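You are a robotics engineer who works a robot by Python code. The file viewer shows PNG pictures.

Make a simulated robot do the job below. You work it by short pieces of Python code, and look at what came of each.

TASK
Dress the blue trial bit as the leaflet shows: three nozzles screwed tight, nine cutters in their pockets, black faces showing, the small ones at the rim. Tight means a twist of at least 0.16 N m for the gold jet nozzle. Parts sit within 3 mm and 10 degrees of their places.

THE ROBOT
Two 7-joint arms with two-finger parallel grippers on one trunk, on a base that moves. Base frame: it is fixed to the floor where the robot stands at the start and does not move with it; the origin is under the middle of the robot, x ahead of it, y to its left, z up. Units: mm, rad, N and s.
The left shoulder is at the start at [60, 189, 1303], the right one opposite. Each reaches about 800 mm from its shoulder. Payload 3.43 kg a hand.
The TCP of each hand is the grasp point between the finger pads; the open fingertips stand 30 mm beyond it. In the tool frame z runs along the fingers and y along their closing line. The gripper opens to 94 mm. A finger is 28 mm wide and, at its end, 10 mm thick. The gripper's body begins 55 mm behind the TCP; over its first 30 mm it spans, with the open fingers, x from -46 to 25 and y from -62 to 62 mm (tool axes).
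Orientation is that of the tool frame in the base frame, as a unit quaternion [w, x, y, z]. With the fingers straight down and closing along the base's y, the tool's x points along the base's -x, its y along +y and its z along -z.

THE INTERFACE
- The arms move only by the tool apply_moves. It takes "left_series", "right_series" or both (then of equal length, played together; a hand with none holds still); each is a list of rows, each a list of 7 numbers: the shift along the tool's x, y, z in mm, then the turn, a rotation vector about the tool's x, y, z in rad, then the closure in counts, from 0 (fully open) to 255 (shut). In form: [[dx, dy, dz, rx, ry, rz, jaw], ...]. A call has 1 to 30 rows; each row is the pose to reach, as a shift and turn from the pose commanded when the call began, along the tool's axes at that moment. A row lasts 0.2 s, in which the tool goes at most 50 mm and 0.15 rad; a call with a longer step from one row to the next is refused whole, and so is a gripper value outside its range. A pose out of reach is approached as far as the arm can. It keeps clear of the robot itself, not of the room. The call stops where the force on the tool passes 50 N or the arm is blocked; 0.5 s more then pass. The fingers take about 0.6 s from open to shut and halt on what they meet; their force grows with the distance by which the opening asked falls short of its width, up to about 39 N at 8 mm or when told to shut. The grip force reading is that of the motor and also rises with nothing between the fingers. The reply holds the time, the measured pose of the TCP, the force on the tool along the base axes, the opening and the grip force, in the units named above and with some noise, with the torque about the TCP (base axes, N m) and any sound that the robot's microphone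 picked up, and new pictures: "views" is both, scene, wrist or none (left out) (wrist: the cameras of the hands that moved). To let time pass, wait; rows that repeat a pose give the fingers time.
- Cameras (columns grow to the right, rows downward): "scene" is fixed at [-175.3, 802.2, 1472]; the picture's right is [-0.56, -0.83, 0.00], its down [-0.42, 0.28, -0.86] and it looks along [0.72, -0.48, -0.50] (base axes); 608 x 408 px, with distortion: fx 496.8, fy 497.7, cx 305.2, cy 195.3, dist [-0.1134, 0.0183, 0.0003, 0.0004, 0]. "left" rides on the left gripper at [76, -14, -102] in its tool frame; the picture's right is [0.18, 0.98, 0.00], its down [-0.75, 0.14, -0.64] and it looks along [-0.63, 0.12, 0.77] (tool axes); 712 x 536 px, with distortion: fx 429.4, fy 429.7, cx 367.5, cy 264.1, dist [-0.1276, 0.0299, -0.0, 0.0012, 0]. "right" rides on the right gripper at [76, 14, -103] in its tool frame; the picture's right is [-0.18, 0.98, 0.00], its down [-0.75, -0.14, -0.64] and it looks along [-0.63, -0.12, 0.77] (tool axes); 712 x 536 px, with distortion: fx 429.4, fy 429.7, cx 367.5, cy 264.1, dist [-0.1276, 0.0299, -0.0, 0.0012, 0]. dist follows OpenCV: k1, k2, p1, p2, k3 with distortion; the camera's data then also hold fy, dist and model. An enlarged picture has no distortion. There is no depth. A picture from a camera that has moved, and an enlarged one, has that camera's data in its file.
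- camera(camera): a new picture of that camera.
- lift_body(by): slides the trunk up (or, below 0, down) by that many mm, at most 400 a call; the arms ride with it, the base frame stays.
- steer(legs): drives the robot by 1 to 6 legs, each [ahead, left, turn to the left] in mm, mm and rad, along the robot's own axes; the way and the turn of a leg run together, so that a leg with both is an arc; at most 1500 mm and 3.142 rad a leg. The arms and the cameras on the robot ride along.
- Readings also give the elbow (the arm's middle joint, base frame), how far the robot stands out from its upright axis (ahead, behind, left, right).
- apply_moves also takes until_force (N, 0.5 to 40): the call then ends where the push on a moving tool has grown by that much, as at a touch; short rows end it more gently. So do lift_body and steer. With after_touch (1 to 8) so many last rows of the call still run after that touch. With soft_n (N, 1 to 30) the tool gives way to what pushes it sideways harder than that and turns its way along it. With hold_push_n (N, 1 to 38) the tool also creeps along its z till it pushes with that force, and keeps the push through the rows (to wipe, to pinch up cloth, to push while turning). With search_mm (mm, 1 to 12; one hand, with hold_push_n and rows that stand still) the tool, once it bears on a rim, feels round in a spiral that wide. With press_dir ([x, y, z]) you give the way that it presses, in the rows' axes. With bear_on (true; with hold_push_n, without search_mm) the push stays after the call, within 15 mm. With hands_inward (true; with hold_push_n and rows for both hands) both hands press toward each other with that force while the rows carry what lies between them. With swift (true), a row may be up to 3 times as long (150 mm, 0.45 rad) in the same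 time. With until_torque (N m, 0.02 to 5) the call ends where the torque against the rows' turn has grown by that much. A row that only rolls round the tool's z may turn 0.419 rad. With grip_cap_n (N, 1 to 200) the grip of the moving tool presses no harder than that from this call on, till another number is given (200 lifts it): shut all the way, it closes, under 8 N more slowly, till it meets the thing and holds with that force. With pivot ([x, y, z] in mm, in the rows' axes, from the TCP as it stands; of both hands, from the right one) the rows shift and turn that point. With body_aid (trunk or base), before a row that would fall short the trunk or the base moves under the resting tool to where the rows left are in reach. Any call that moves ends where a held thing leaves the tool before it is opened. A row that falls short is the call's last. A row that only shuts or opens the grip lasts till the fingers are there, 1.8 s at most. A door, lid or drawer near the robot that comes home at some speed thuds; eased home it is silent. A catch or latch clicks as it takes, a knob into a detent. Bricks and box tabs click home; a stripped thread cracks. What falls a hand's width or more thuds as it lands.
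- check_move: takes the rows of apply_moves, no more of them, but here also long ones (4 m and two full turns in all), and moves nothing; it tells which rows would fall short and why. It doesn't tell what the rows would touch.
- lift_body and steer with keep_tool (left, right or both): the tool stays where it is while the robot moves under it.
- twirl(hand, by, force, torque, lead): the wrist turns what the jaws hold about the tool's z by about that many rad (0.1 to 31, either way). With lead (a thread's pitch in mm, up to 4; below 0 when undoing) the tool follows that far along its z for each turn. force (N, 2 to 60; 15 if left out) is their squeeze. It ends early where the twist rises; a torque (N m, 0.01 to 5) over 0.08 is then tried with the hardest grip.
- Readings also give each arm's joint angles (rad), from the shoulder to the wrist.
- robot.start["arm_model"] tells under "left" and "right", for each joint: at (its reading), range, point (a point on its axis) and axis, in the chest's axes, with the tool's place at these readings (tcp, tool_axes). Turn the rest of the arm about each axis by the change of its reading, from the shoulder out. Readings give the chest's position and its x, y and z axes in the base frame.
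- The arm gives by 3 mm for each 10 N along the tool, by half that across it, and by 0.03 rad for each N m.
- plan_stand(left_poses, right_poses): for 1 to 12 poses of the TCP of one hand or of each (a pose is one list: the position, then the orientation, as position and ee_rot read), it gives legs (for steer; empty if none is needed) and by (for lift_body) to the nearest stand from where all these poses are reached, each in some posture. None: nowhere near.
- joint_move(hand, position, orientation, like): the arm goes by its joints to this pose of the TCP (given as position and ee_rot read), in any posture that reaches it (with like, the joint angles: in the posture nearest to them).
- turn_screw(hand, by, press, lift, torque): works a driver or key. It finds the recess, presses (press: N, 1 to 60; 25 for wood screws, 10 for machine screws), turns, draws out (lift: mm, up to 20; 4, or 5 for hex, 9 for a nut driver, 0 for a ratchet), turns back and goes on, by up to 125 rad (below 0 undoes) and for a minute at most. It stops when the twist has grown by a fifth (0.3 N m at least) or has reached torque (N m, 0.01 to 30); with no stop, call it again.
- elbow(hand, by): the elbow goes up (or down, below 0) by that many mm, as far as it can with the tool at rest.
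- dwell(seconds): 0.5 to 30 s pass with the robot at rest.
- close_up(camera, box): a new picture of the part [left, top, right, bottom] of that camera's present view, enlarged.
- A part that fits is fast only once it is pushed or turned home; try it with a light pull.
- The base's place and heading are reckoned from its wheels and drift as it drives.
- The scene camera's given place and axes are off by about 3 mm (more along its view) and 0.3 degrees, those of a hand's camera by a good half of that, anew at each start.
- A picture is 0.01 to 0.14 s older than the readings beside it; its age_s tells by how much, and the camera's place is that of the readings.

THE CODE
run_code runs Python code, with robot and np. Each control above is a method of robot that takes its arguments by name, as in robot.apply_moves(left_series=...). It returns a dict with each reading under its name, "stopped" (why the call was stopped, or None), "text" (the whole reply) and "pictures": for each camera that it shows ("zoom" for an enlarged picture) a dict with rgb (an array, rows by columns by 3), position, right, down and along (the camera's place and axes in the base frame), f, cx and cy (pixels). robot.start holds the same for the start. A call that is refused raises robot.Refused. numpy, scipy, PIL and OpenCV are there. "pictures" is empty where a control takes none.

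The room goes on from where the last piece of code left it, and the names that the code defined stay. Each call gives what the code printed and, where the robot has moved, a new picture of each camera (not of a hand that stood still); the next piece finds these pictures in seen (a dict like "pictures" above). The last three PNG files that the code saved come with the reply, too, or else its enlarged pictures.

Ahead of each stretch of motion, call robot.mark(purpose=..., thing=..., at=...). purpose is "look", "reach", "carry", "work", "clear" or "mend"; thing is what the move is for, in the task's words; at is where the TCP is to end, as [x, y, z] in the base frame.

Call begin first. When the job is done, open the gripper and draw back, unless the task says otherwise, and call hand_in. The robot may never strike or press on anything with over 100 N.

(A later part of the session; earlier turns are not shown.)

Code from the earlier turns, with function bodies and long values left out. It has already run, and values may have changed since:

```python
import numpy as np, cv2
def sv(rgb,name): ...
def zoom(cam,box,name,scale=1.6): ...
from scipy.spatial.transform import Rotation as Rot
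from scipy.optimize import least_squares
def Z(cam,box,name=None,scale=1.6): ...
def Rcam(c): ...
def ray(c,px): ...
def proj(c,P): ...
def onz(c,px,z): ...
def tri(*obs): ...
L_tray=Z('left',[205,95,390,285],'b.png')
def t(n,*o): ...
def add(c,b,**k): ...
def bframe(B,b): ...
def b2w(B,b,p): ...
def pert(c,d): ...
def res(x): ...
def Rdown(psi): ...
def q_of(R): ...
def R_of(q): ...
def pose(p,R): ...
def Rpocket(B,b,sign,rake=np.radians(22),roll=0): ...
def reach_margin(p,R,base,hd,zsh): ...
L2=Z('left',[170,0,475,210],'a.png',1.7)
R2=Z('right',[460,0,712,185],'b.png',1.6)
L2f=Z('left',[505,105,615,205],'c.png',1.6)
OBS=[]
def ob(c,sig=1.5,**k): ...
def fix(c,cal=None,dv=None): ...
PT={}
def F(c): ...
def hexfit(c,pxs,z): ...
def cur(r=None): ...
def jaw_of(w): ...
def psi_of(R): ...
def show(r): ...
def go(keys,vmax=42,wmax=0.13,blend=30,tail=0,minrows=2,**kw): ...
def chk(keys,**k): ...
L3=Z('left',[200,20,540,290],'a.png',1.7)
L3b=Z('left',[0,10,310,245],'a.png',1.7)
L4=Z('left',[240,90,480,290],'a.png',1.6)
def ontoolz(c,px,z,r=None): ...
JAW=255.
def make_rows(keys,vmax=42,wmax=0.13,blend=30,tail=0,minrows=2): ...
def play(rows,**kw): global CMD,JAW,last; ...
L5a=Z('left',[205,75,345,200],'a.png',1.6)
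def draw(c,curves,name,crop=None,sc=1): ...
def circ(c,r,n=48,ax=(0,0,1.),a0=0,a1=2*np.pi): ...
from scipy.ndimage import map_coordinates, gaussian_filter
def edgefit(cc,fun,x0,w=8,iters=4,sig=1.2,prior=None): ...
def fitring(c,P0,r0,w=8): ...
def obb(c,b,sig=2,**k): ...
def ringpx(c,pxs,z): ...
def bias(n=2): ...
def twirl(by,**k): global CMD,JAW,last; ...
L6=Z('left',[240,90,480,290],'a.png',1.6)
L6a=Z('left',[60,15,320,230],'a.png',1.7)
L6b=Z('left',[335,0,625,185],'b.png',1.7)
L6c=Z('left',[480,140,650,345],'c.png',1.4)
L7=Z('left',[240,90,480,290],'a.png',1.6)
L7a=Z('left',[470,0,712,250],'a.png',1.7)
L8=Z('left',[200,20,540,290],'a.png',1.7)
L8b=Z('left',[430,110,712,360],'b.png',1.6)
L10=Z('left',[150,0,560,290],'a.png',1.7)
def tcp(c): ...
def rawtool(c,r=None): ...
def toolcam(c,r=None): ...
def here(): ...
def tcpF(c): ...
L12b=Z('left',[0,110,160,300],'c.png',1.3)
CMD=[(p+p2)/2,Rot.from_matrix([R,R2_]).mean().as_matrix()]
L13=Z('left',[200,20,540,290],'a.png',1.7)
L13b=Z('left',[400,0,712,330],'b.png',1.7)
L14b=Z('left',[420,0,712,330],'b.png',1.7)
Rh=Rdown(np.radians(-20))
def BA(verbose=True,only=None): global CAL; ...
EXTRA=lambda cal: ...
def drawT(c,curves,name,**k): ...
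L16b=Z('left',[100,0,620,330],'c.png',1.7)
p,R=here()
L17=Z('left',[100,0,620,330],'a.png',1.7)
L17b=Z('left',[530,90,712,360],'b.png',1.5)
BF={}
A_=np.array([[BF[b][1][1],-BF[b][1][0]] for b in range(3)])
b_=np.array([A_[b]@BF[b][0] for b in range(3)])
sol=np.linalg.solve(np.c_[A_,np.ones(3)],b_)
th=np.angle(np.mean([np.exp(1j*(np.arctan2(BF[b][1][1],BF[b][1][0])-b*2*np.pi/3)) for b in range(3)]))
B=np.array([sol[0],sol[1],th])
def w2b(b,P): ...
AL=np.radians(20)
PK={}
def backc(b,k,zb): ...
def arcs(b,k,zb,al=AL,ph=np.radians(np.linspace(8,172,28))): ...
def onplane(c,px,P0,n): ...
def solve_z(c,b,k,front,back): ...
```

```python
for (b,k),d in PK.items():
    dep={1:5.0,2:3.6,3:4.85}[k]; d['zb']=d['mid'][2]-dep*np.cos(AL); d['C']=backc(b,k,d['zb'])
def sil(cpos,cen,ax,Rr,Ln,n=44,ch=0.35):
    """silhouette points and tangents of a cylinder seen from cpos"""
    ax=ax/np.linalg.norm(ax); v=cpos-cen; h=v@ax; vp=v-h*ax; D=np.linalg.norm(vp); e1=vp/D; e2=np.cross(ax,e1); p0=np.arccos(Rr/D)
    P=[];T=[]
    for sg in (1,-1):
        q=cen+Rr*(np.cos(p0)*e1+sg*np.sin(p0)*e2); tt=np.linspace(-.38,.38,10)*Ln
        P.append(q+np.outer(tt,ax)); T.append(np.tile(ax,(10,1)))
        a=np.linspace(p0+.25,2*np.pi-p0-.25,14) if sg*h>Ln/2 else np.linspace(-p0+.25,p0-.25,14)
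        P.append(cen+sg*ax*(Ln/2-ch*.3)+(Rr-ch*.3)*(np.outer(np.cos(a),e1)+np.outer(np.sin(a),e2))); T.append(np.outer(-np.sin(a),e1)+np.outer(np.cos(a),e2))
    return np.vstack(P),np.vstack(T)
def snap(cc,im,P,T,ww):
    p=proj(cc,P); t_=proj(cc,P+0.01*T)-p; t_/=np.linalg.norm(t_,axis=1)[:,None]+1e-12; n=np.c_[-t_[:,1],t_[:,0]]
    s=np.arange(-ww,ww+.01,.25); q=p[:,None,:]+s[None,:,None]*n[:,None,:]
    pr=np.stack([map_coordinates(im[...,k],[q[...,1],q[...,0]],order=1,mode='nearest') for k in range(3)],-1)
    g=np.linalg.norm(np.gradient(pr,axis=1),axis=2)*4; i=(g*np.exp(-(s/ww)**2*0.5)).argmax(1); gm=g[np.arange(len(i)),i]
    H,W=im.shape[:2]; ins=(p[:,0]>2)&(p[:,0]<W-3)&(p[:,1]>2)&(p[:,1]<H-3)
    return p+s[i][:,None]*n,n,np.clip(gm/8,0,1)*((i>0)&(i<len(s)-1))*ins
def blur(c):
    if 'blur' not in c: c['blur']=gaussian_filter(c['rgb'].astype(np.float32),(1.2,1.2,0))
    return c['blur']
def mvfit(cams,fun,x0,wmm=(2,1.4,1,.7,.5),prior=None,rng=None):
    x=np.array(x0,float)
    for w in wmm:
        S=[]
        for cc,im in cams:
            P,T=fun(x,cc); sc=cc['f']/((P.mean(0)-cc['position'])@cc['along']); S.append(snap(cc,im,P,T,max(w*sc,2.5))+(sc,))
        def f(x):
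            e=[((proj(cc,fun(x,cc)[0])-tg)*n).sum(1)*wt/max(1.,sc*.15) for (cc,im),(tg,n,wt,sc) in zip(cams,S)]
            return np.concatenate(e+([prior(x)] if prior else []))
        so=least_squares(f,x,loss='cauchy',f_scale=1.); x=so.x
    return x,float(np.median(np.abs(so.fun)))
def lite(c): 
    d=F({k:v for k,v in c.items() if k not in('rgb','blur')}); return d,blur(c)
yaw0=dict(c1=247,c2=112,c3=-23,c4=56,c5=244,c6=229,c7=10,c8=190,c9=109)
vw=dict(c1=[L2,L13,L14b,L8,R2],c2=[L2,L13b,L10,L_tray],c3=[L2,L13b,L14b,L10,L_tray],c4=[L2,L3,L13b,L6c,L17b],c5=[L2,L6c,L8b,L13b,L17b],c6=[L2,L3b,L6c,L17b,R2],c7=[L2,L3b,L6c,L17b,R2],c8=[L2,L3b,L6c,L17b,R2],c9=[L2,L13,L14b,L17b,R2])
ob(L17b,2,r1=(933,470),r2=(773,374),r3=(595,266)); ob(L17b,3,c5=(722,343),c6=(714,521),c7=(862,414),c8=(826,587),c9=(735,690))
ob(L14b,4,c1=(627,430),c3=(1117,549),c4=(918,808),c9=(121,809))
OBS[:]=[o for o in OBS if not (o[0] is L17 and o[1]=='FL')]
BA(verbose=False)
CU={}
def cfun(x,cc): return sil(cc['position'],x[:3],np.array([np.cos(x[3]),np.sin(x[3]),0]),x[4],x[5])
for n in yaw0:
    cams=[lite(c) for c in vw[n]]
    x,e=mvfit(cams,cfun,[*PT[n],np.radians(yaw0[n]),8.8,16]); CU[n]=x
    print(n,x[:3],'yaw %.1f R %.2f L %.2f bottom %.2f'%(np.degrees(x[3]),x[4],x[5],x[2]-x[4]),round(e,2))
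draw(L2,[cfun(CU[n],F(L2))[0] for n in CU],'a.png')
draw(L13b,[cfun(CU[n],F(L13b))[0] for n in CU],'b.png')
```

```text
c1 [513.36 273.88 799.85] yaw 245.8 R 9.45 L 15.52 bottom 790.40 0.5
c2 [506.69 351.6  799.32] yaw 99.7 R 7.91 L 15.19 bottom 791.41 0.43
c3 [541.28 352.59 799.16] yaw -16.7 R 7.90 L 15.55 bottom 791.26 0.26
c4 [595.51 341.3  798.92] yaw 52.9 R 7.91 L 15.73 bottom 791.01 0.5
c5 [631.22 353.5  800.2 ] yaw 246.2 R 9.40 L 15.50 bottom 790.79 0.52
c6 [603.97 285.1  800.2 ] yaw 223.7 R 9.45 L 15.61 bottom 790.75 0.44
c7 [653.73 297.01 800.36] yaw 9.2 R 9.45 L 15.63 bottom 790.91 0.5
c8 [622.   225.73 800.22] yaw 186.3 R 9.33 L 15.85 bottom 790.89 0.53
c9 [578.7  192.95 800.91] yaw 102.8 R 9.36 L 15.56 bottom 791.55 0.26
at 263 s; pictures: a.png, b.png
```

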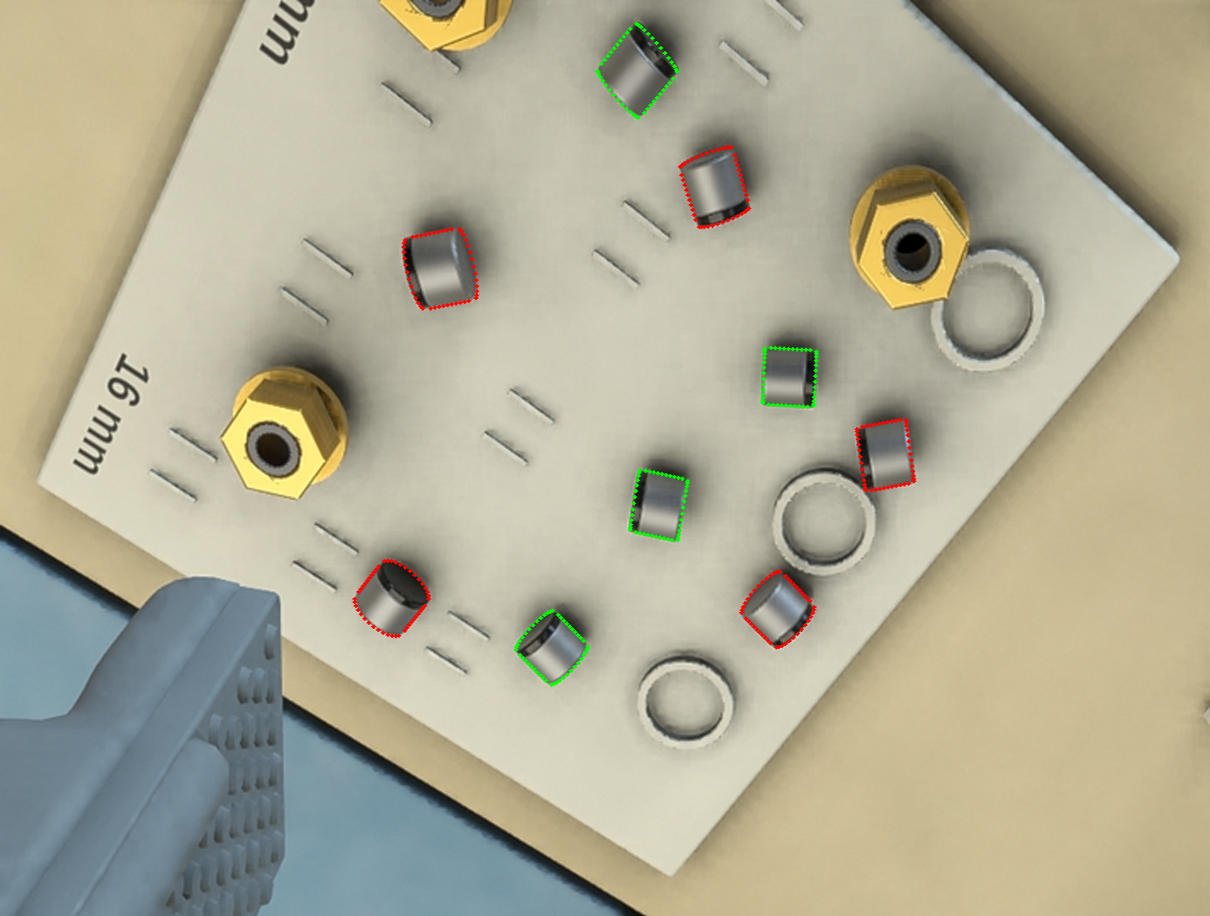

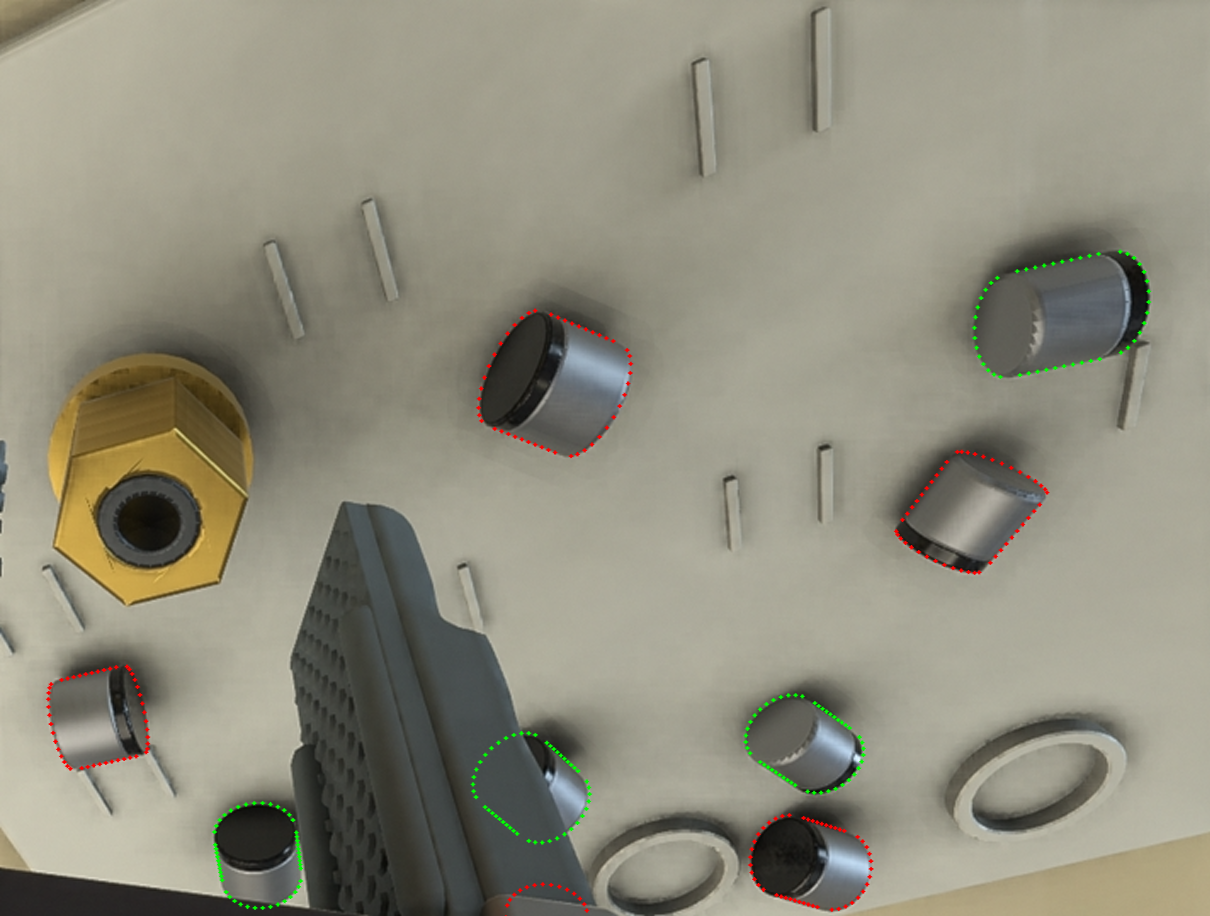

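```python
FO_=[(L4,26.7,(455,270),(800,335)),(L6,41.7,(358,254),(890,352)),(L7,42.4,(356,253),(892,350)),(L3,49.9,(372,443),(856,531)),(L8,45.1,(394,447),(833,526)),(L2,94.1,(280,595),None),(L2f,94.1,None,(90,676))]
def ff(x):
    o=[]
    for c,w,l,r_ in FO_:
        tc=toolcam(c); sc=tc['f']/150
        if l: o+=list((proj(tc,[x[0],-w/2-x[2]+x[3],x[1]])-l)/sc)
        if r_: o+=list((proj(tc,[x[0],w/2+x[2]+x[3],x[1]])-r_)/sc)
    return np.array(o)
s_=least_squares(ff,[14,30,1,0]); print('tip corner x,z, recess, y offset',s_.x,np.abs(s_.fun).max())
ROLL={1:np.radians(14.5),3:np.radians(-20.5)}
def slope(b,k): return ROLL[k] if k!=2 else np.radians({0:3,1:7,2:5}[b])
def axes(b):
    r,s=bframe(B,b); zz=np.array([0,0,1.]); return r,s*np.cos(AL)+zz*np.sin(AL),-s*np.sin(AL)+zz*np.cos(AL)
def Rplace(b,k,sign):
    r,a,u=axes(b); ro=np.arctan(np.tan(slope(b,k))*np.cos(AL)); tz=-u*np.cos(ro)+r*np.sin(ro); y=sign*a
    return np.array([np.cross(y,tz),y,tz]).T
def seat(b,k):
    r,a,u=axes(b); return b2w(B,b,PK[b,k]['C'])+a*8-u*0.28
PLAN=[('c6',1,1,-1),('c1',1,2,-1),('c2',1,3,1),('c7',2,1,-1),('c5',2,2,-1),('c3',2,3,-1),('c8',0,1,1),('c9',0,2,1),('c4',0,3,1)]
for n,b,k,sg in PLAN:
    R=Rplace(b,k,sg); P=seat(b,k)-R[:,2]*34; u=axes(b)[2]
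    print(n,b,k,seat(b,k),'psi %.0f'%psi_of(R),R[:,2],[round(reach_margin(P+u*h,R,(75,325),-np.pi/4,1395)) for h in (5,50)])
```

```text
tip corner x,z, recess, y offset [13.09 31.08  1.07  0.24] 0.2156282856520265
c6 1 1 [500.13 540.5  983.53] psi -36 [-0.04 -0.41 -0.91] [63, 50]
c1 1 2 [520.55 522.75 990.34] psi -39 [-0.14 -0.33 -0.93] [60, 46]
c2 1 3 [539.82 505.7  986.88] psi 132 [-0.46 -0.03 -0.89] [15, 4]
c7 2 1 [474.88 592.31 983.85] psi 84 [ 0.37  0.17 -0.91] [220, 208]
c5 2 2 [480.23 618.8  990.02] psi 81 [ 0.35  0.02 -0.94] [168, 158]
c3 2 3 [485.03 644.2  986.21] psi 72 [ 0.25 -0.39 -0.89] [56, 50]
c8 0 1 [440.45 541.87 984.33] psi 24 [-0.33  0.24 -0.91] [96, 86]
c9 0 2 [414.98 533.18 990.52] psi 20 [-0.16  0.31 -0.94] [141, 127]
c4 0 3 [390.6  524.62 985.45] psi 12 [ 0.21  0.41 -0.89] [151, 141]
at 263 s; pictures: none, as the robot has not moved
```

```python
TRAY=790.9; TIP=31.0; DEP=6.0; LN=15.65
RAD={n:(7.92 if CU[n][4]<8.7 else 9.43) for n in CU}
def Rpick(n,sg): return Rdown(CU[n][3]-sg*np.pi/2)
def Ppick(n): return np.array([CU[n][0],CU[n][1],TRAY+2*RAD[n]-DEP+TIP])
def yawsplit(Ra,Rb,f,dpsi=None):
    """orientation part of the way from Ra to Rb, turning the way the wrist allows"""
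    pa,pb=psi_of(Ra),psi_of(Rb); d=(pb-pa) if dpsi is None else dpsi
    Ta=Ra@Rdown(np.radians(pa)).T; Tb=Rb@Rdown(np.radians(pb)).T
    Tm=Rot.from_rotvec((1-f)*Rot.from_matrix(Ta).as_rotvec()+f*Rot.from_matrix(Tb).as_rotvec()).as_matrix()
    return Tm@Rdown(np.radians(pa+f*d))
p,R=cur(); p2,R2_=here(); CMD=[(p+p2)/2,Rot.from_matrix([R,R2_]).mean().as_matrix()]
n,b,k,sg=PLAN[0]; Rp=Rpick(n,sg); Pp=Ppick(n); print(Pp,psi_of(Rp))
keys=[(CMD[0]+[0,0,52],CMD[1],JAW),([580,400,1050],yawsplit(CMD[1],Rp,.55),jaw_of(32)),(Pp+[0,5,110],Rp,jaw_of(28)),(Pp+[0,0,22],Rp,jaw_of(28))]
chk(keys,blend=25)
robot.mark(purpose='reach',thing='large cutter',at=Pp.round(1).tolist())
r=go(keys,blend=25); print(here()[0])
BOX=[250,70,490,270]
Lp=Z('left',BOX,'a.png',1.6)
```

```text
[603.97 285.1  834.76] -46.2526774007841
every row is in reach
t 267.1 stopped None | p [603.4 283.7 857.5] psi -46.6 z [ 0.01 -0.   -1.  ] | F [0.5, -0.3, -0.3] T [-0.03, -0.01, 0.03] w 28.7 g 0.0 
  q [0.428, 1.655, 0.026, 1.354, -0.01, 0.099, -0.447] chest [76.0, 323.8, 1394.9]
   ["left joints allow a turn about the tool's z of: [2.618, -3.491]"]
  err [-0.57 -1.4   0.74] [-0.03 -0.36 -0.31]
[604.73 285.2  858.65]
at 267 s; pictures: scene, left, a.png
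```

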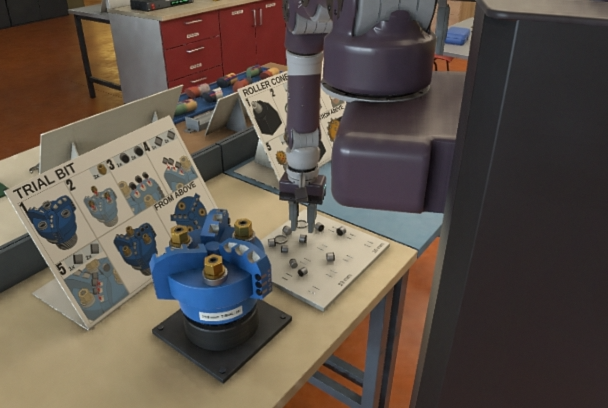

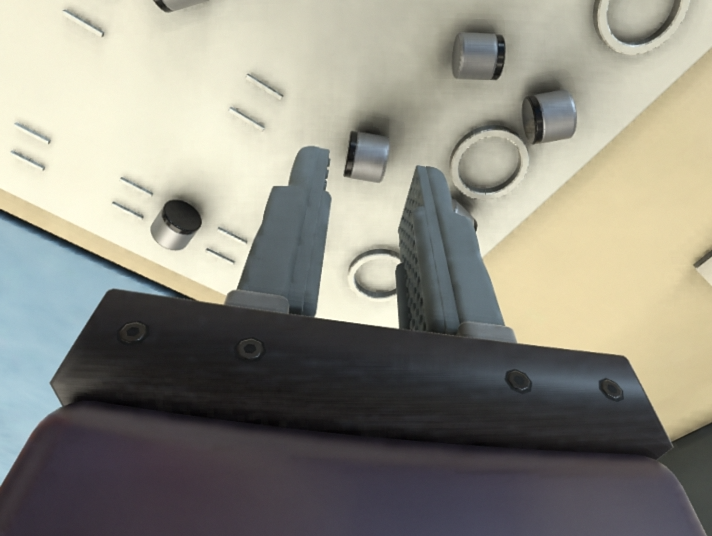

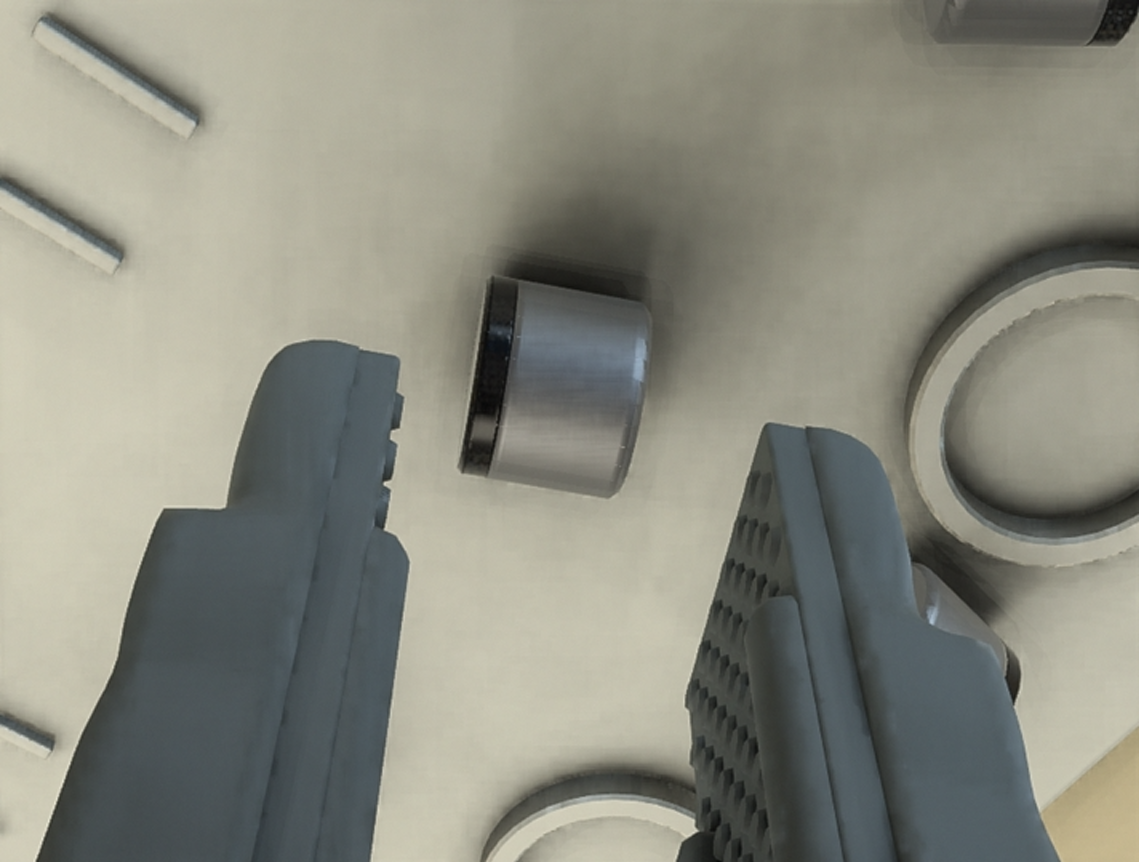

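```python
def tl(c): return {k:v for k,v in toolcam(c).items() if k not in('rgb','blur')},blur(c)
def fit_pre(c,n,name='a.png'):
    p,R=tcp(c); pr,Rr=cur(); zc=TRAY+RAD[n]; p[2]=(p[2]*2+pr[2])/3
    x0=R.T@(np.array([CU[n][0],CU[n][1],zc])-p); zp=x0[2]
    fun=lambda x,cc: sil(cc['position'],x[:3],np.array([-np.sin(x[3]),np.cos(x[3]),0]),RAD[n],x[4])
    best=None
    for dx in (-1.5,0,1.5):
        for dy in (-1.5,0,1.5):
            x,e=mvfit([tl(c)],fun,[x0[0]+dx,x0[1]+dy,zp,0,LN],wmm=(1.5,1,.7,.5),prior=lambda x:[(x[2]-zp)/.5,(x[4]-LN)/.3])
            cc,im=tl(c); P,T=fun(x,cc); tg,nn,wt,=snap(cc,im,P,T,3); sc=(wt*(np.linalg.norm(tg-proj(cc,P),axis=1)<2)).sum()
            if best is None or sc>best[0]: best=(sc,x,e)
    sc,x,e=best
    print('predicted',x0,'fitted',x[:3],'turn %.1f L %.2f score %.0f'%(np.degrees(x[3]),x[4],sc))
    drawT(c,[fun(x,tl(c)[0])[0]],name); return x
xp=fit_pre(Lp,n)
```

```text
predicted [ 0.75 -0.85 57.93] fitted [ 0.19 -0.24 57.5 ] turn 0.0 L 15.51 score 45
at 267 s; pictures: a.png
```

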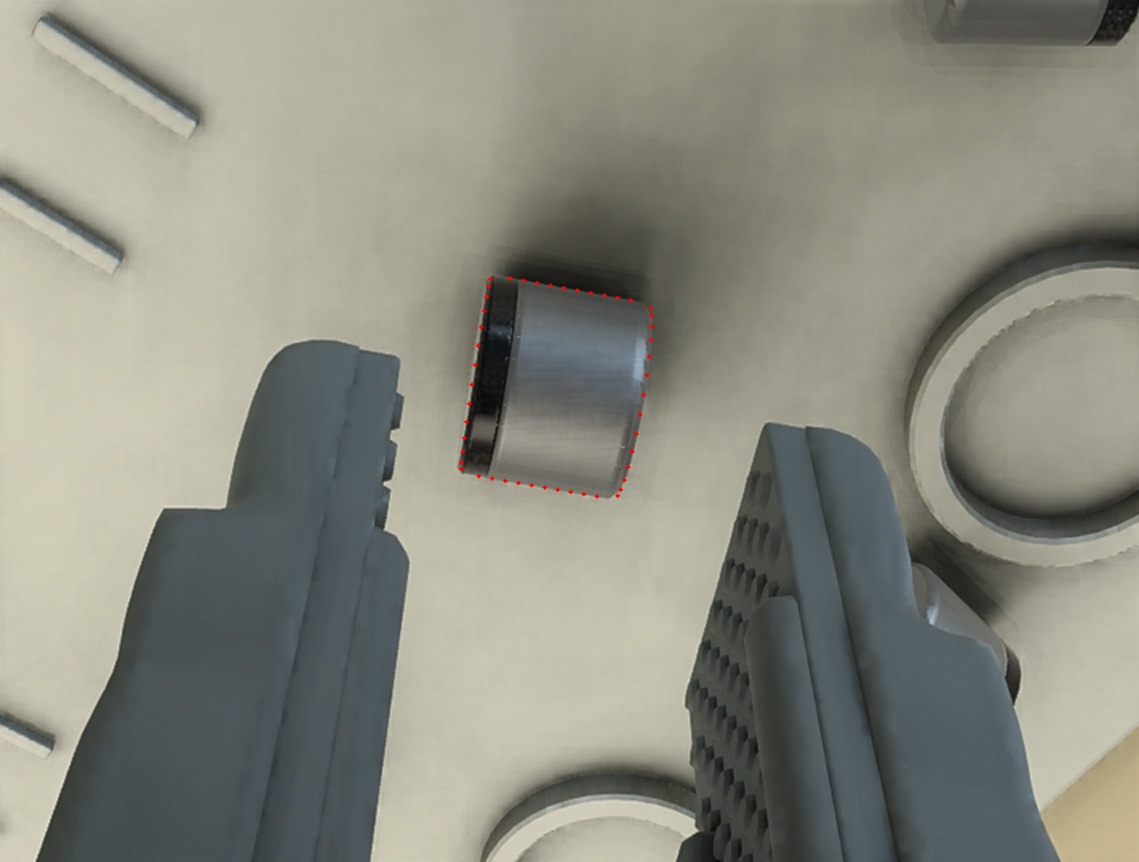

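```python
DEP=6.5
def grab(n,xp,wopen=24):
    zt=TIP-DEP+RAD[n]
    Rn=CMD[1]@Rot.from_rotvec([0,0,xp[3]]).as_matrix()
    rows=make_rows([(CMD[0]+CMD[1]@[xp[0],xp[1],xp[2]-zt],Rn,jaw_of(wopen))],vmax=12)
    rows+=[rows[-1][:6]+[255.]]
    return play(rows,grip_cap_n=16)
def fit_hand(c,n,name='a.png',zp=None):
    zp=zp or TIP-DEP+RAD[n]
    def fun(x,cc):
        P,T=sil(cc['position'],np.array([x[0],0,x[1]]),np.array([0,1.,0]),RAD[n],LN); i=np.r_[1:9,25:33]; return P[i],T[i]
    best=None; cc,im=tl(c)
    for dx in (-2,-1,0,1,2):
        x,e=mvfit([(cc,im)],fun,[dx,zp],wmm=(1.2,.8,.5),prior=lambda x:[(x[1]-zp)/.4])
        P,T=fun(x,cc); tg,nn,wt=snap(cc,im,P,T,3); sc=(wt*(np.linalg.norm(tg-proj(cc,P),axis=1)<2)).sum()
        if best is None or sc>best[0]: best=(sc,x)
    sc,x=best; print('in hand x,z',x,'score %.1f'%sc)
    drawT(c,[sil(cc['position'],np.array([x[0],0,x[1]]),np.array([0,1.,0]),RAD[n],LN)[0]],name); return np.array([x[0],0,x[1]])
r=grab(n,xp); print(here()[0])
Lg=Z('left',[290,110,450,250],None,1.6); hc=fit_hand(Lg,n)
Sg=Z('scene',[275,205,335,250],'b.png',1.6)
```

```text
t 268.9 stopped None | p [603.4 284.5 833. ] psi -46.6 z [ 0.01  0.   -1.  ] | F [0.2, -1.4, -0.5] T [-0.05, 0.0, -0.01] w 15.3 g 11.1 
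  q [0.428, 1.751, 0.012, 1.246, -0.03, 0.126, -0.428] chest [76.0, 323.8, 1394.8]
   ["left joints allow a turn about the tool's z of: [2.618, -3.491]"]
  err [-0.27 -0.57 -0.19] [ 0.08 -0.41 -0.31]
[605.11 285.61 833.  ]
in hand x,z [ 0.22 32.21] score 14.0
at 269 s; pictures: scene, left, a.png, b.png
```

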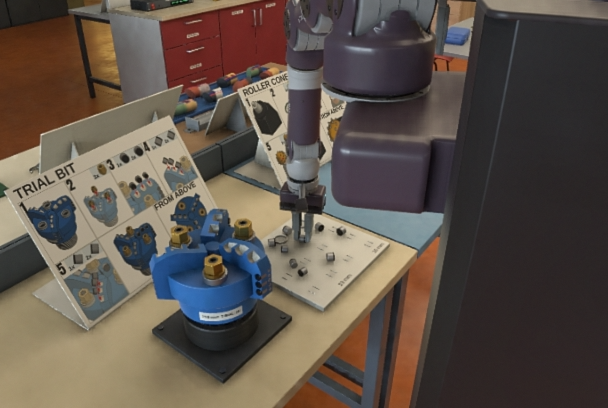

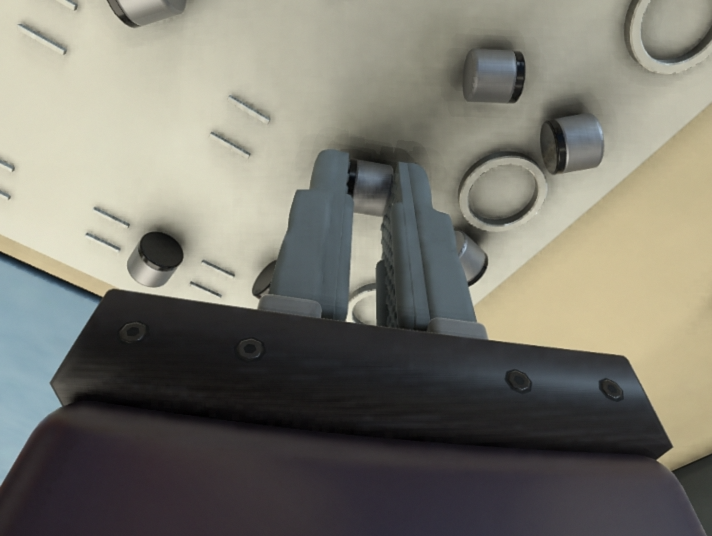

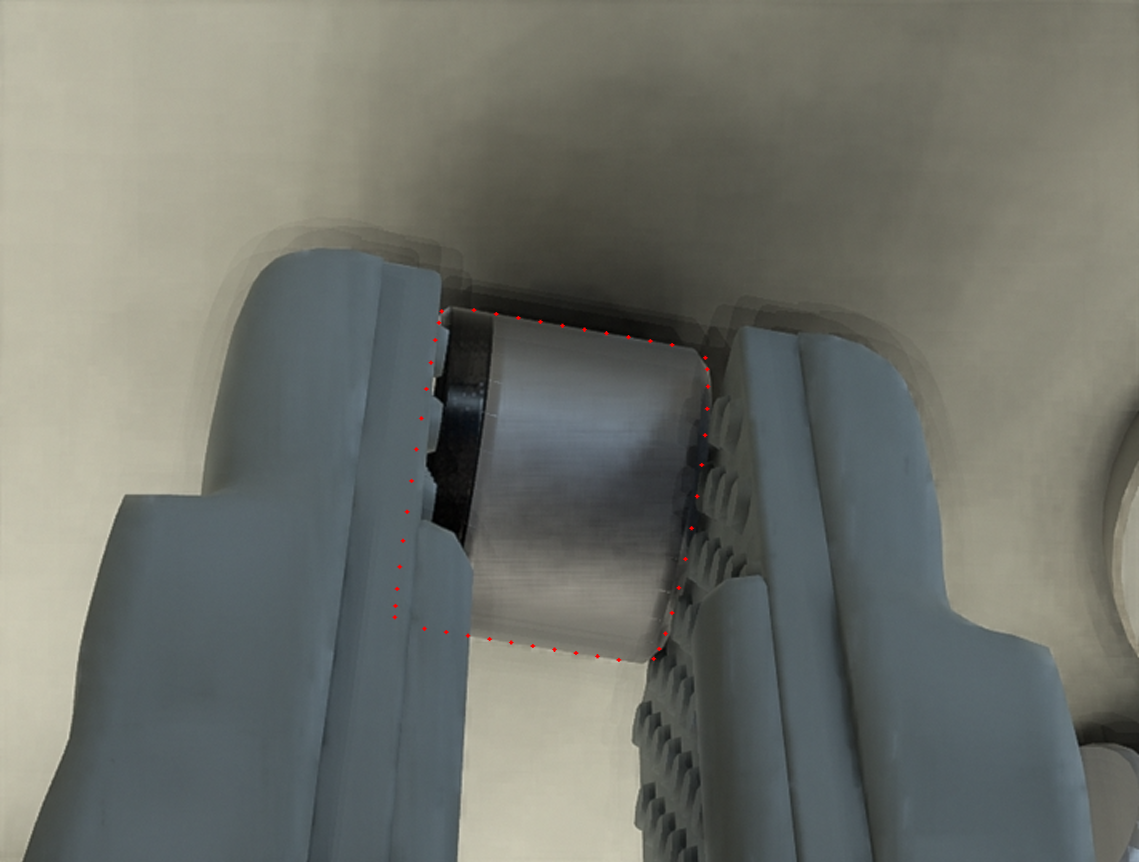

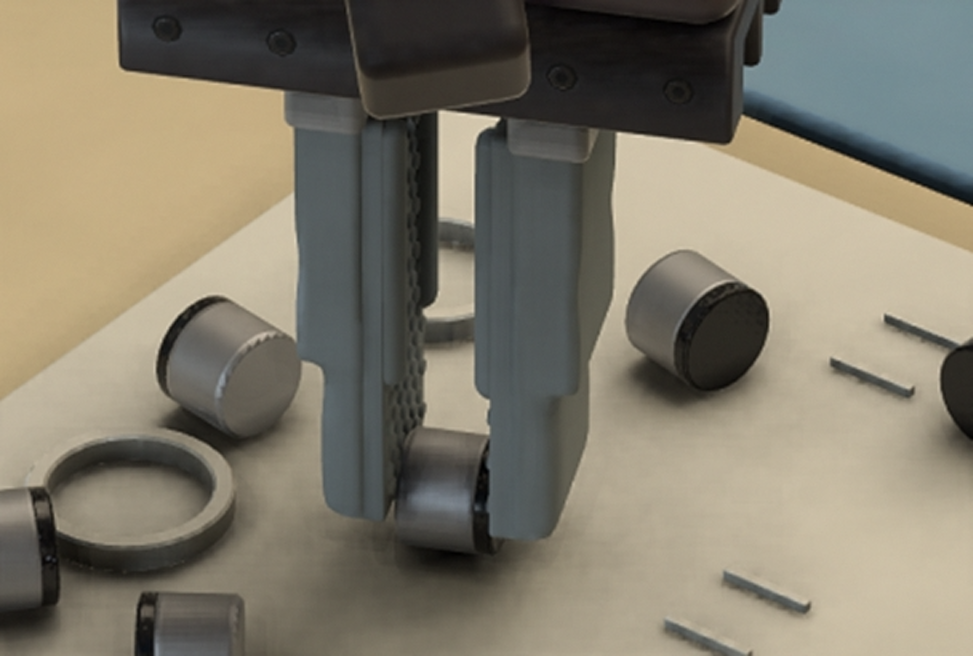

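```python
def ztop(r): return np.interp(r,[14.9,15,62,78.8,100,100.1],[960,981.1,993.0,991.5,983.3,960])
def clearance(b,P,R,sg,w):
    ys=-sg*np.array([w/2+1,w/2+8.5]); pts=np.array([[x,y,TIP] for x in np.linspace(-13.5,13.5,10) for y in ys])
    q=w2b(b,P+pts@R.T); return (q[:,2]-ztop(q[:,0]))[(q[:,1]>-26)].min()
GAP=0.8
def release_pose(b,k,sg,hc,clr=0.8):
    R=Rplace(b,k,sg); r,a,u=axes(b)
    for h in np.arange(0,15,.1):
        P=seat(b,k)+a*GAP+u*h-R@hc
        if clearance(b,P,R,sg,19)>clr: return P,R,h
def box_hit(o,P,lo,hi):
    d=P-o
    with np.errstate(divide='ignore',invalid='ignore'):
        t1=(np.array(lo)-o)/d; t2=(np.array(hi)-o)/d
    tn=np.minimum(t1,t2).max(1); tf=np.maximum(t1,t2).min(1); return (tn<tf)&(tn<1)&(tf>0)
def ball_hit(o,P,c,rad):
    d=P-o; t=np.clip(((c-o)@d.T)/(d*d).sum(1),0,1); return np.linalg.norm(o+t[:,None]*d-c,axis=1)<rad
SEATED=[]
def blade_edges():
    P=[];T=[]
    def seg(b,p,q,step=1.6):
        p=np.array(p,float);q=np.array(q,float); L=np.linalg.norm(q-p); n=max(int(L/step),2); t=np.linspace(1/L,1-1/L,n)
        W=b2w(B,b,p+np.outer(t,q-p)); d=b2w(B,b,q)-b2w(B,b,p); P.append(W); T.append(np.tile(d/L,(n,1)))
    for b in range(3):
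        c=lambda r,s:[r,s,float(ztop(np.clip(r,15,100)))]
        for s in (-25.7,):
            for r0,r1 in ((15,62),(62,78.8),(78.8,99.8)): seg(b,c(r0,s),c(r1,s),2.5)
        seg(b,c(15,-.1),c(15,-25.7)); seg(b,c(99.8,-.1),c(99.8,-25.7)); e=15
        for k in (1,2,3):
            d=PK[b,k]; ri,ro=d['r']-d['R'],d['r']+d['R']; sb=lambda r:d['C'][1]-(ztop(r)-d['C'][2])*np.tan(AL)
            seg(b,c(e,-.1),c(ri,-.1)); e=ro
            seg(b,c(ri,-.1),c(ri,sb(ri))); seg(b,c(ro,-.1),c(ro,sb(ro)))
            kn=[ri]+[x for x in (62,78.8) if ri+2.5<x<ro-2.5]+[ro]
            for r0,r1 in zip(kn[:-1],kn[1:]): seg(b,c(r0,sb(r0)),c(r1,sb(r1)))
    return np.vstack(P),np.vstack(T)
EP,ET=blade_edges()
def fit_blade(c,w,hc=None,name='a.png',extra=()):
    """true TCP pose in the model's frame, from the blades' edges"""
    p,R=tcp(c); tc,im=tl(c); o=tc['position']; Q=(EP-p)@R
    occ=box_hit(o,Q,[-47,-66,-120],[27.5,66,-53])
    for s_ in (1,-1):
        ys=sorted([s_*(w/2-3),s_*(w/2+13)]); occ|=box_hit(o,Q,[-16.5,ys[0],-60],[16.5,ys[1],33])
        ys=sorted([s_*(w/2-4),s_*(w/2+20)]); occ|=box_hit(o,Q,[-17,ys[0],-60],[17,ys[1],15])
    if hc is not None: occ|=ball_hit(o,Q,hc,14)
    for bk in SEATED: occ|=ball_hit(o,Q,R.T@(seat(*bk)-p),14)
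    for bb in range(3):
        for zz in (975,985): occ|=ball_hit(o,Q,R.T@(np.r_[PT[f'H{bb}'][:2],zz]-p),20)
    px=proj(tc,Q); H,W=im.shape[:2]; ok=~occ&(px[:,0]>15)&(px[:,0]<W-15)&(px[:,1]>15)&(px[:,1]<H-15)&((Q-o)@tc['along']>30)
    def ps(x): return p+x[:3],Rot.from_rotvec(x[3:]/300).as_matrix()@R
    def fun(x,cc):
        p2,R2=ps(x); return (EP[ok]-p2)@R2,ET[ok]@R2
    best=None
    for d0 in ([0,0,0],[1,0,0],[-1,0,0],[0,1,0],[0,-1,0]):
        x,e=mvfit([(tc,im)],fun,np.r_[d0,0,0,0.],wmm=(2,1.3,.8,.5),prior=lambda x:x/[1,1,.8,.7,.7,.7])
        P,T=fun(x,tc); tg,nn,wt=snap(tc,im,P,T,3); sc=(wt*(np.linalg.norm(tg-proj(tc,P),axis=1)<1.6)).sum()
        if best is None or sc>best[0]: best=(sc,x)
    sc,x=best; print('pose correction',x[:3],np.degrees(x[3:]/300),'score %.0f of %d'%(sc,ok.sum()))
    p2,R2=ps(x); drawT(c,[fun(x,tc)[0]]+list(extra),name); return p2,R2
hc=np.array([0.1,0,32.6])
def carry(n,b,k,sg,hc,dpsi=None,check=True):
    P,R,h=release_pose(b,k,sg,hc); u=axes(b)[2]; print('release',P,'drop %.1f'%h)
    p0,R0=CMD; hov=P+u*18
    up=np.array([p0[0],p0[1],0])+[0,0,940]; top=hov+u*22+[0,0,8]
    mid=np.array([*(0.55*p0[:2]+0.45*top[:2]),top[2]+5]); 
    if mid[1]>420: f=(420-p0[1])/(top[1]-p0[1]); mid[:2]=p0[:2]+f*(top[:2]-p0[:2])
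    keys=[(p0+[0,0,40],R0,255),(up,yawsplit(R0,R,.2,dpsi),255),(mid,yawsplit(R0,R,.6,dpsi),255),(top,R,255),(hov,R,255)]
    if check:
        t_=robot.check_move(left_series=make_rows(keys,blend=25))['text']; print(t_)
        if not t_.startswith('every row'): return None
    robot.mark(purpose='carry',thing=('large' if RAD[n]>9 else 'small')+' cutter',at=P.round(1).tolist())
    return go(keys,blend=25)
r=carry(n,b,k,sg,hc)
if r:
    print(here()[0])
    Lg=Z('left',[290,110,450,250],None,1.6); hc2=fit_hand(Lg,n,'b.png',zp=hc[2])
    Lh=Z('left',[170,0,570,300],None,1.7); pt,Rt=fit_blade(Lh,16,hc); print(pt,pt-CMD[0],np.degrees(Rot.from_matrix(Rt@CMD[1].T).as_rotvec()))
```

```text
release [ 502.77  555.12 1020.93] drop 7.8
every row is in reach
t 272.2 stopped None | p [ 505.4  558.9 1039.5] psi -36.4 z [-0.04 -0.41 -0.91] | F [0.1, 1.1, -1.3] T [-0.02, 0.02, 0.03] w 15.2 g 14.7 
  q [1.494, 0.702, 0.848, 1.405, 0.56, 0.569, -1.922] chest [75.0, 325.7, 1395.4]
   ["left joints allow a turn about the tool's z of: [1.222, -5.061]"]
  err [-1.41 -0.86  1.66] [-0.17 -0.32 -0.17]
[ 505.17  560.8  1039.26]
in hand x,z [ 0.15 32.45] score 14.2
pose correction [ 1.18 -0.35 -1.07] [ 0.17 -0.14  0.  ] score 157 of 176
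[ 506.35  560.46 1038.19] [-0.46  0.7   0.35] [-0.08 -0.55 -0.22]
at 272 s; pictures: scene, left, b.png, a.png
```

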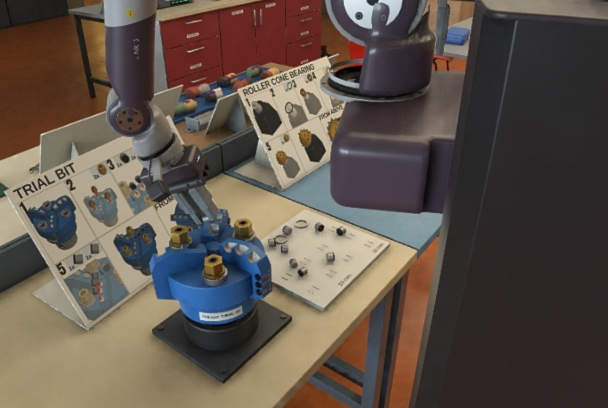

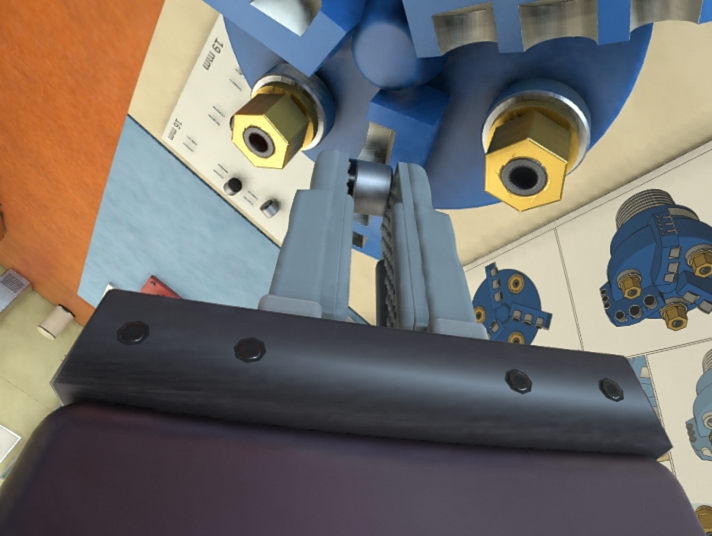

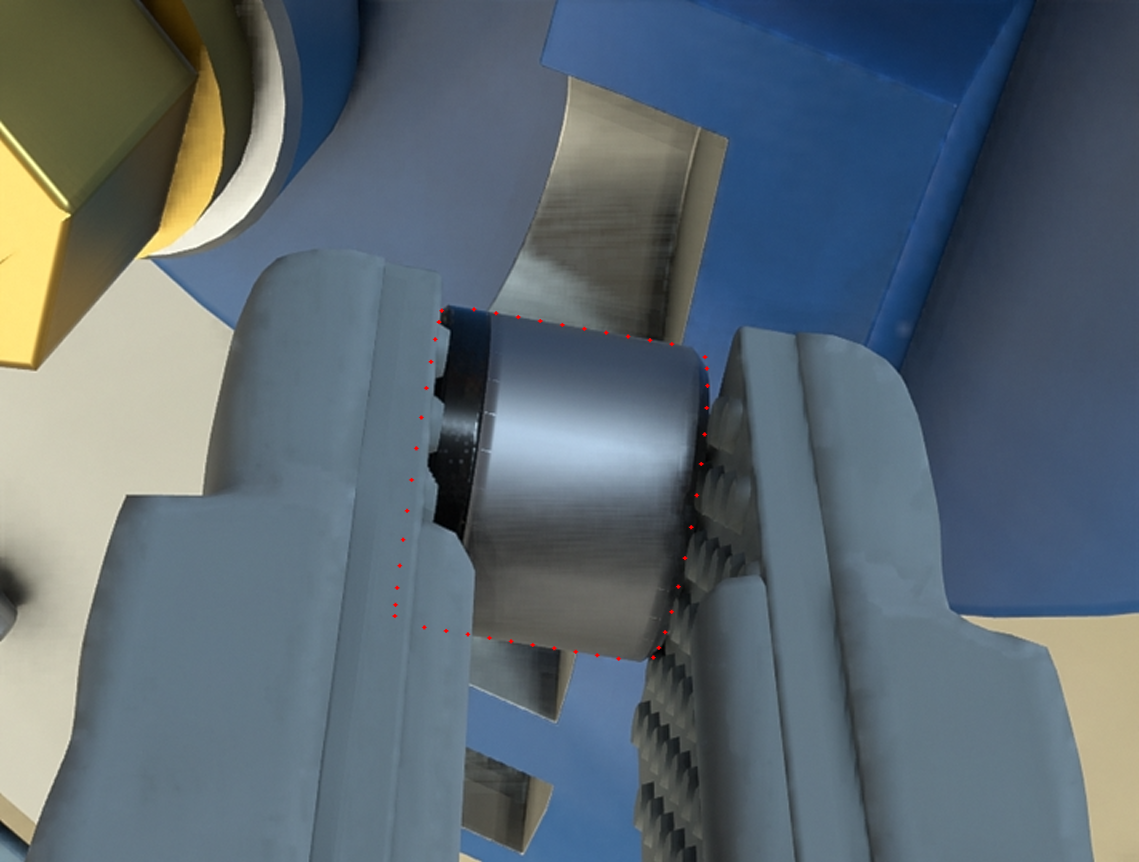

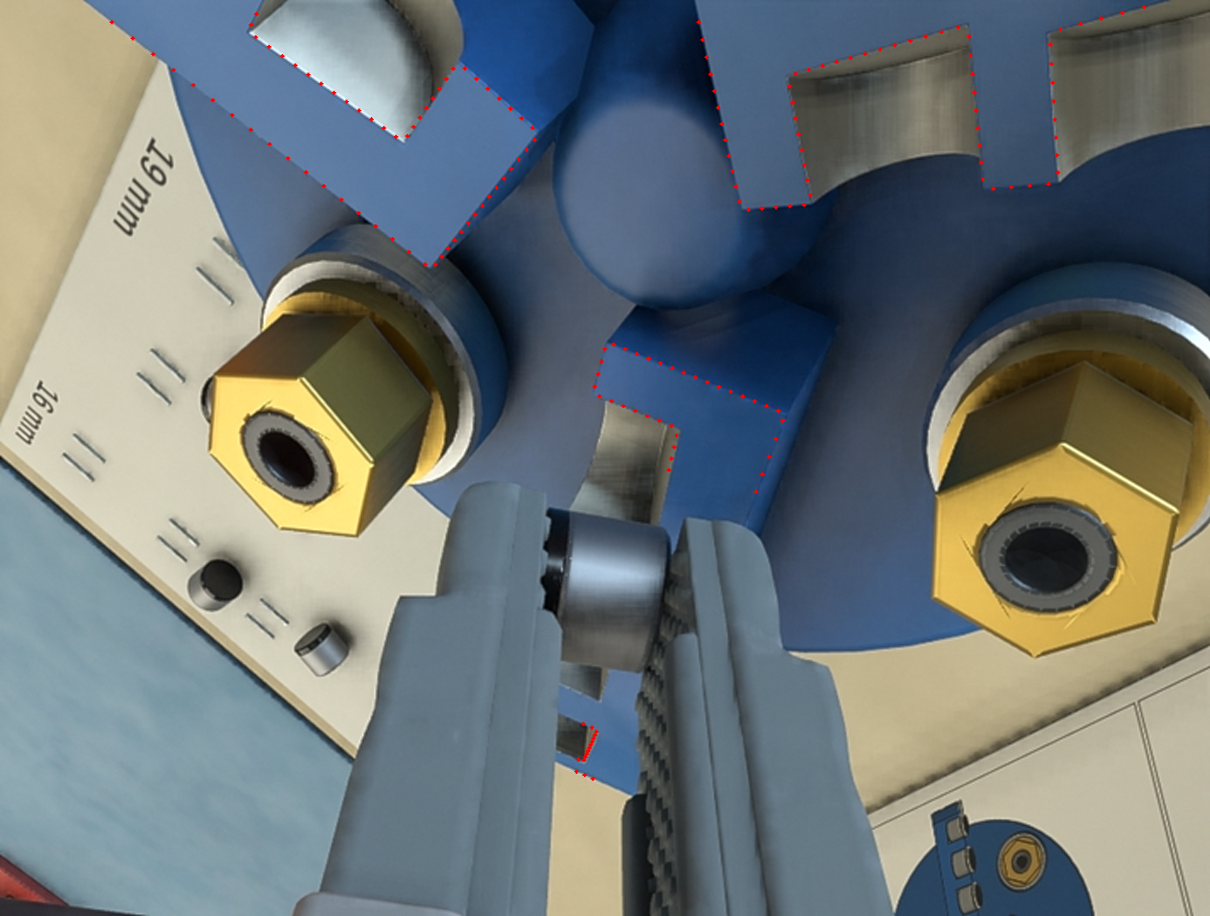

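```python
def report(b,k,sg,hc,pt,Rt):
    r_,a,u=axes(b); d=pt+Rt@hc-seat(b,k); ax=sg*Rt[:,1]
    print('cutter from its seat: sideways %.2f forward %.2f up %.2f; axis off %.1f deg; finger clearance %.1f'%(d@r_,d@a,d@u,np.degrees(np.arccos(min(ax@a,1))),clearance(b,pt,Rt,sg,19)))
    return np.array([d@r_,d@a,d@u])
def lower(b,k,sg,hc,pt,Rt):
    global CMD
    CMD=[pt.copy(),Rt.copy()]; P,R,h=release_pose(b,k,sg,hc); u=axes(b)[2]
    r=go([(P+u*9,R,255),(P,R,255)],vmax=4.5,blend=3,until_force=4); here()
    c=Z('left',[170,0,570,300],None,1.7); pt,Rt=fit_blade(c,16,hc); d=report(b,k,sg,hc,pt,Rt); return pt,Rt,d
hc=hc2; report(b,k,sg,hc,pt,Rt)
pt,Rt,d=lower(b,k,sg,hc,pt,Rt)
Lg=Z('left',[290,110,450,250],None,1.6); hc2=fit_hand(Lg,n,'b.png',zp=hc[2])
Sg=Z('scene',[185,195,255,245],'c.png',1.8)
```

```text
cutter from its seat: sideways -0.70 forward 0.59 up 26.39; axis off 0.5 deg; finger clearance 21.0
t 274.2 stopped None | p [ 502.4  553.8 1020.2] psi -36.0 z [-0.04 -0.41 -0.91] | F [0.6, 0.1, -0.2] T [0.03, -0.03, 0.01] w 15.2 g 14.9 
  q [1.485, 0.749, 0.866, 1.374, 0.583, 0.539, -1.93] chest [74.9, 326.2, 1395.4]
   ["left joints allow a turn about the tool's z of: [1.222, -5.061]"]
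  err [-0.45 -1.27 -0.79] [0.04 0.32 0.21]
pose correction [-1.24  0.79  0.44] [ 0.41 -0.25  0.25] score 143 of 174
cutter from its seat: sideways -0.44 forward 0.47 up 7.58; axis off 0.6 deg; finger clearance 0.6
in hand x,z [ 0.18 32.4 ] score 13.0
at 274 s; pictures: scene, left, a.png, b.png, c.png
```

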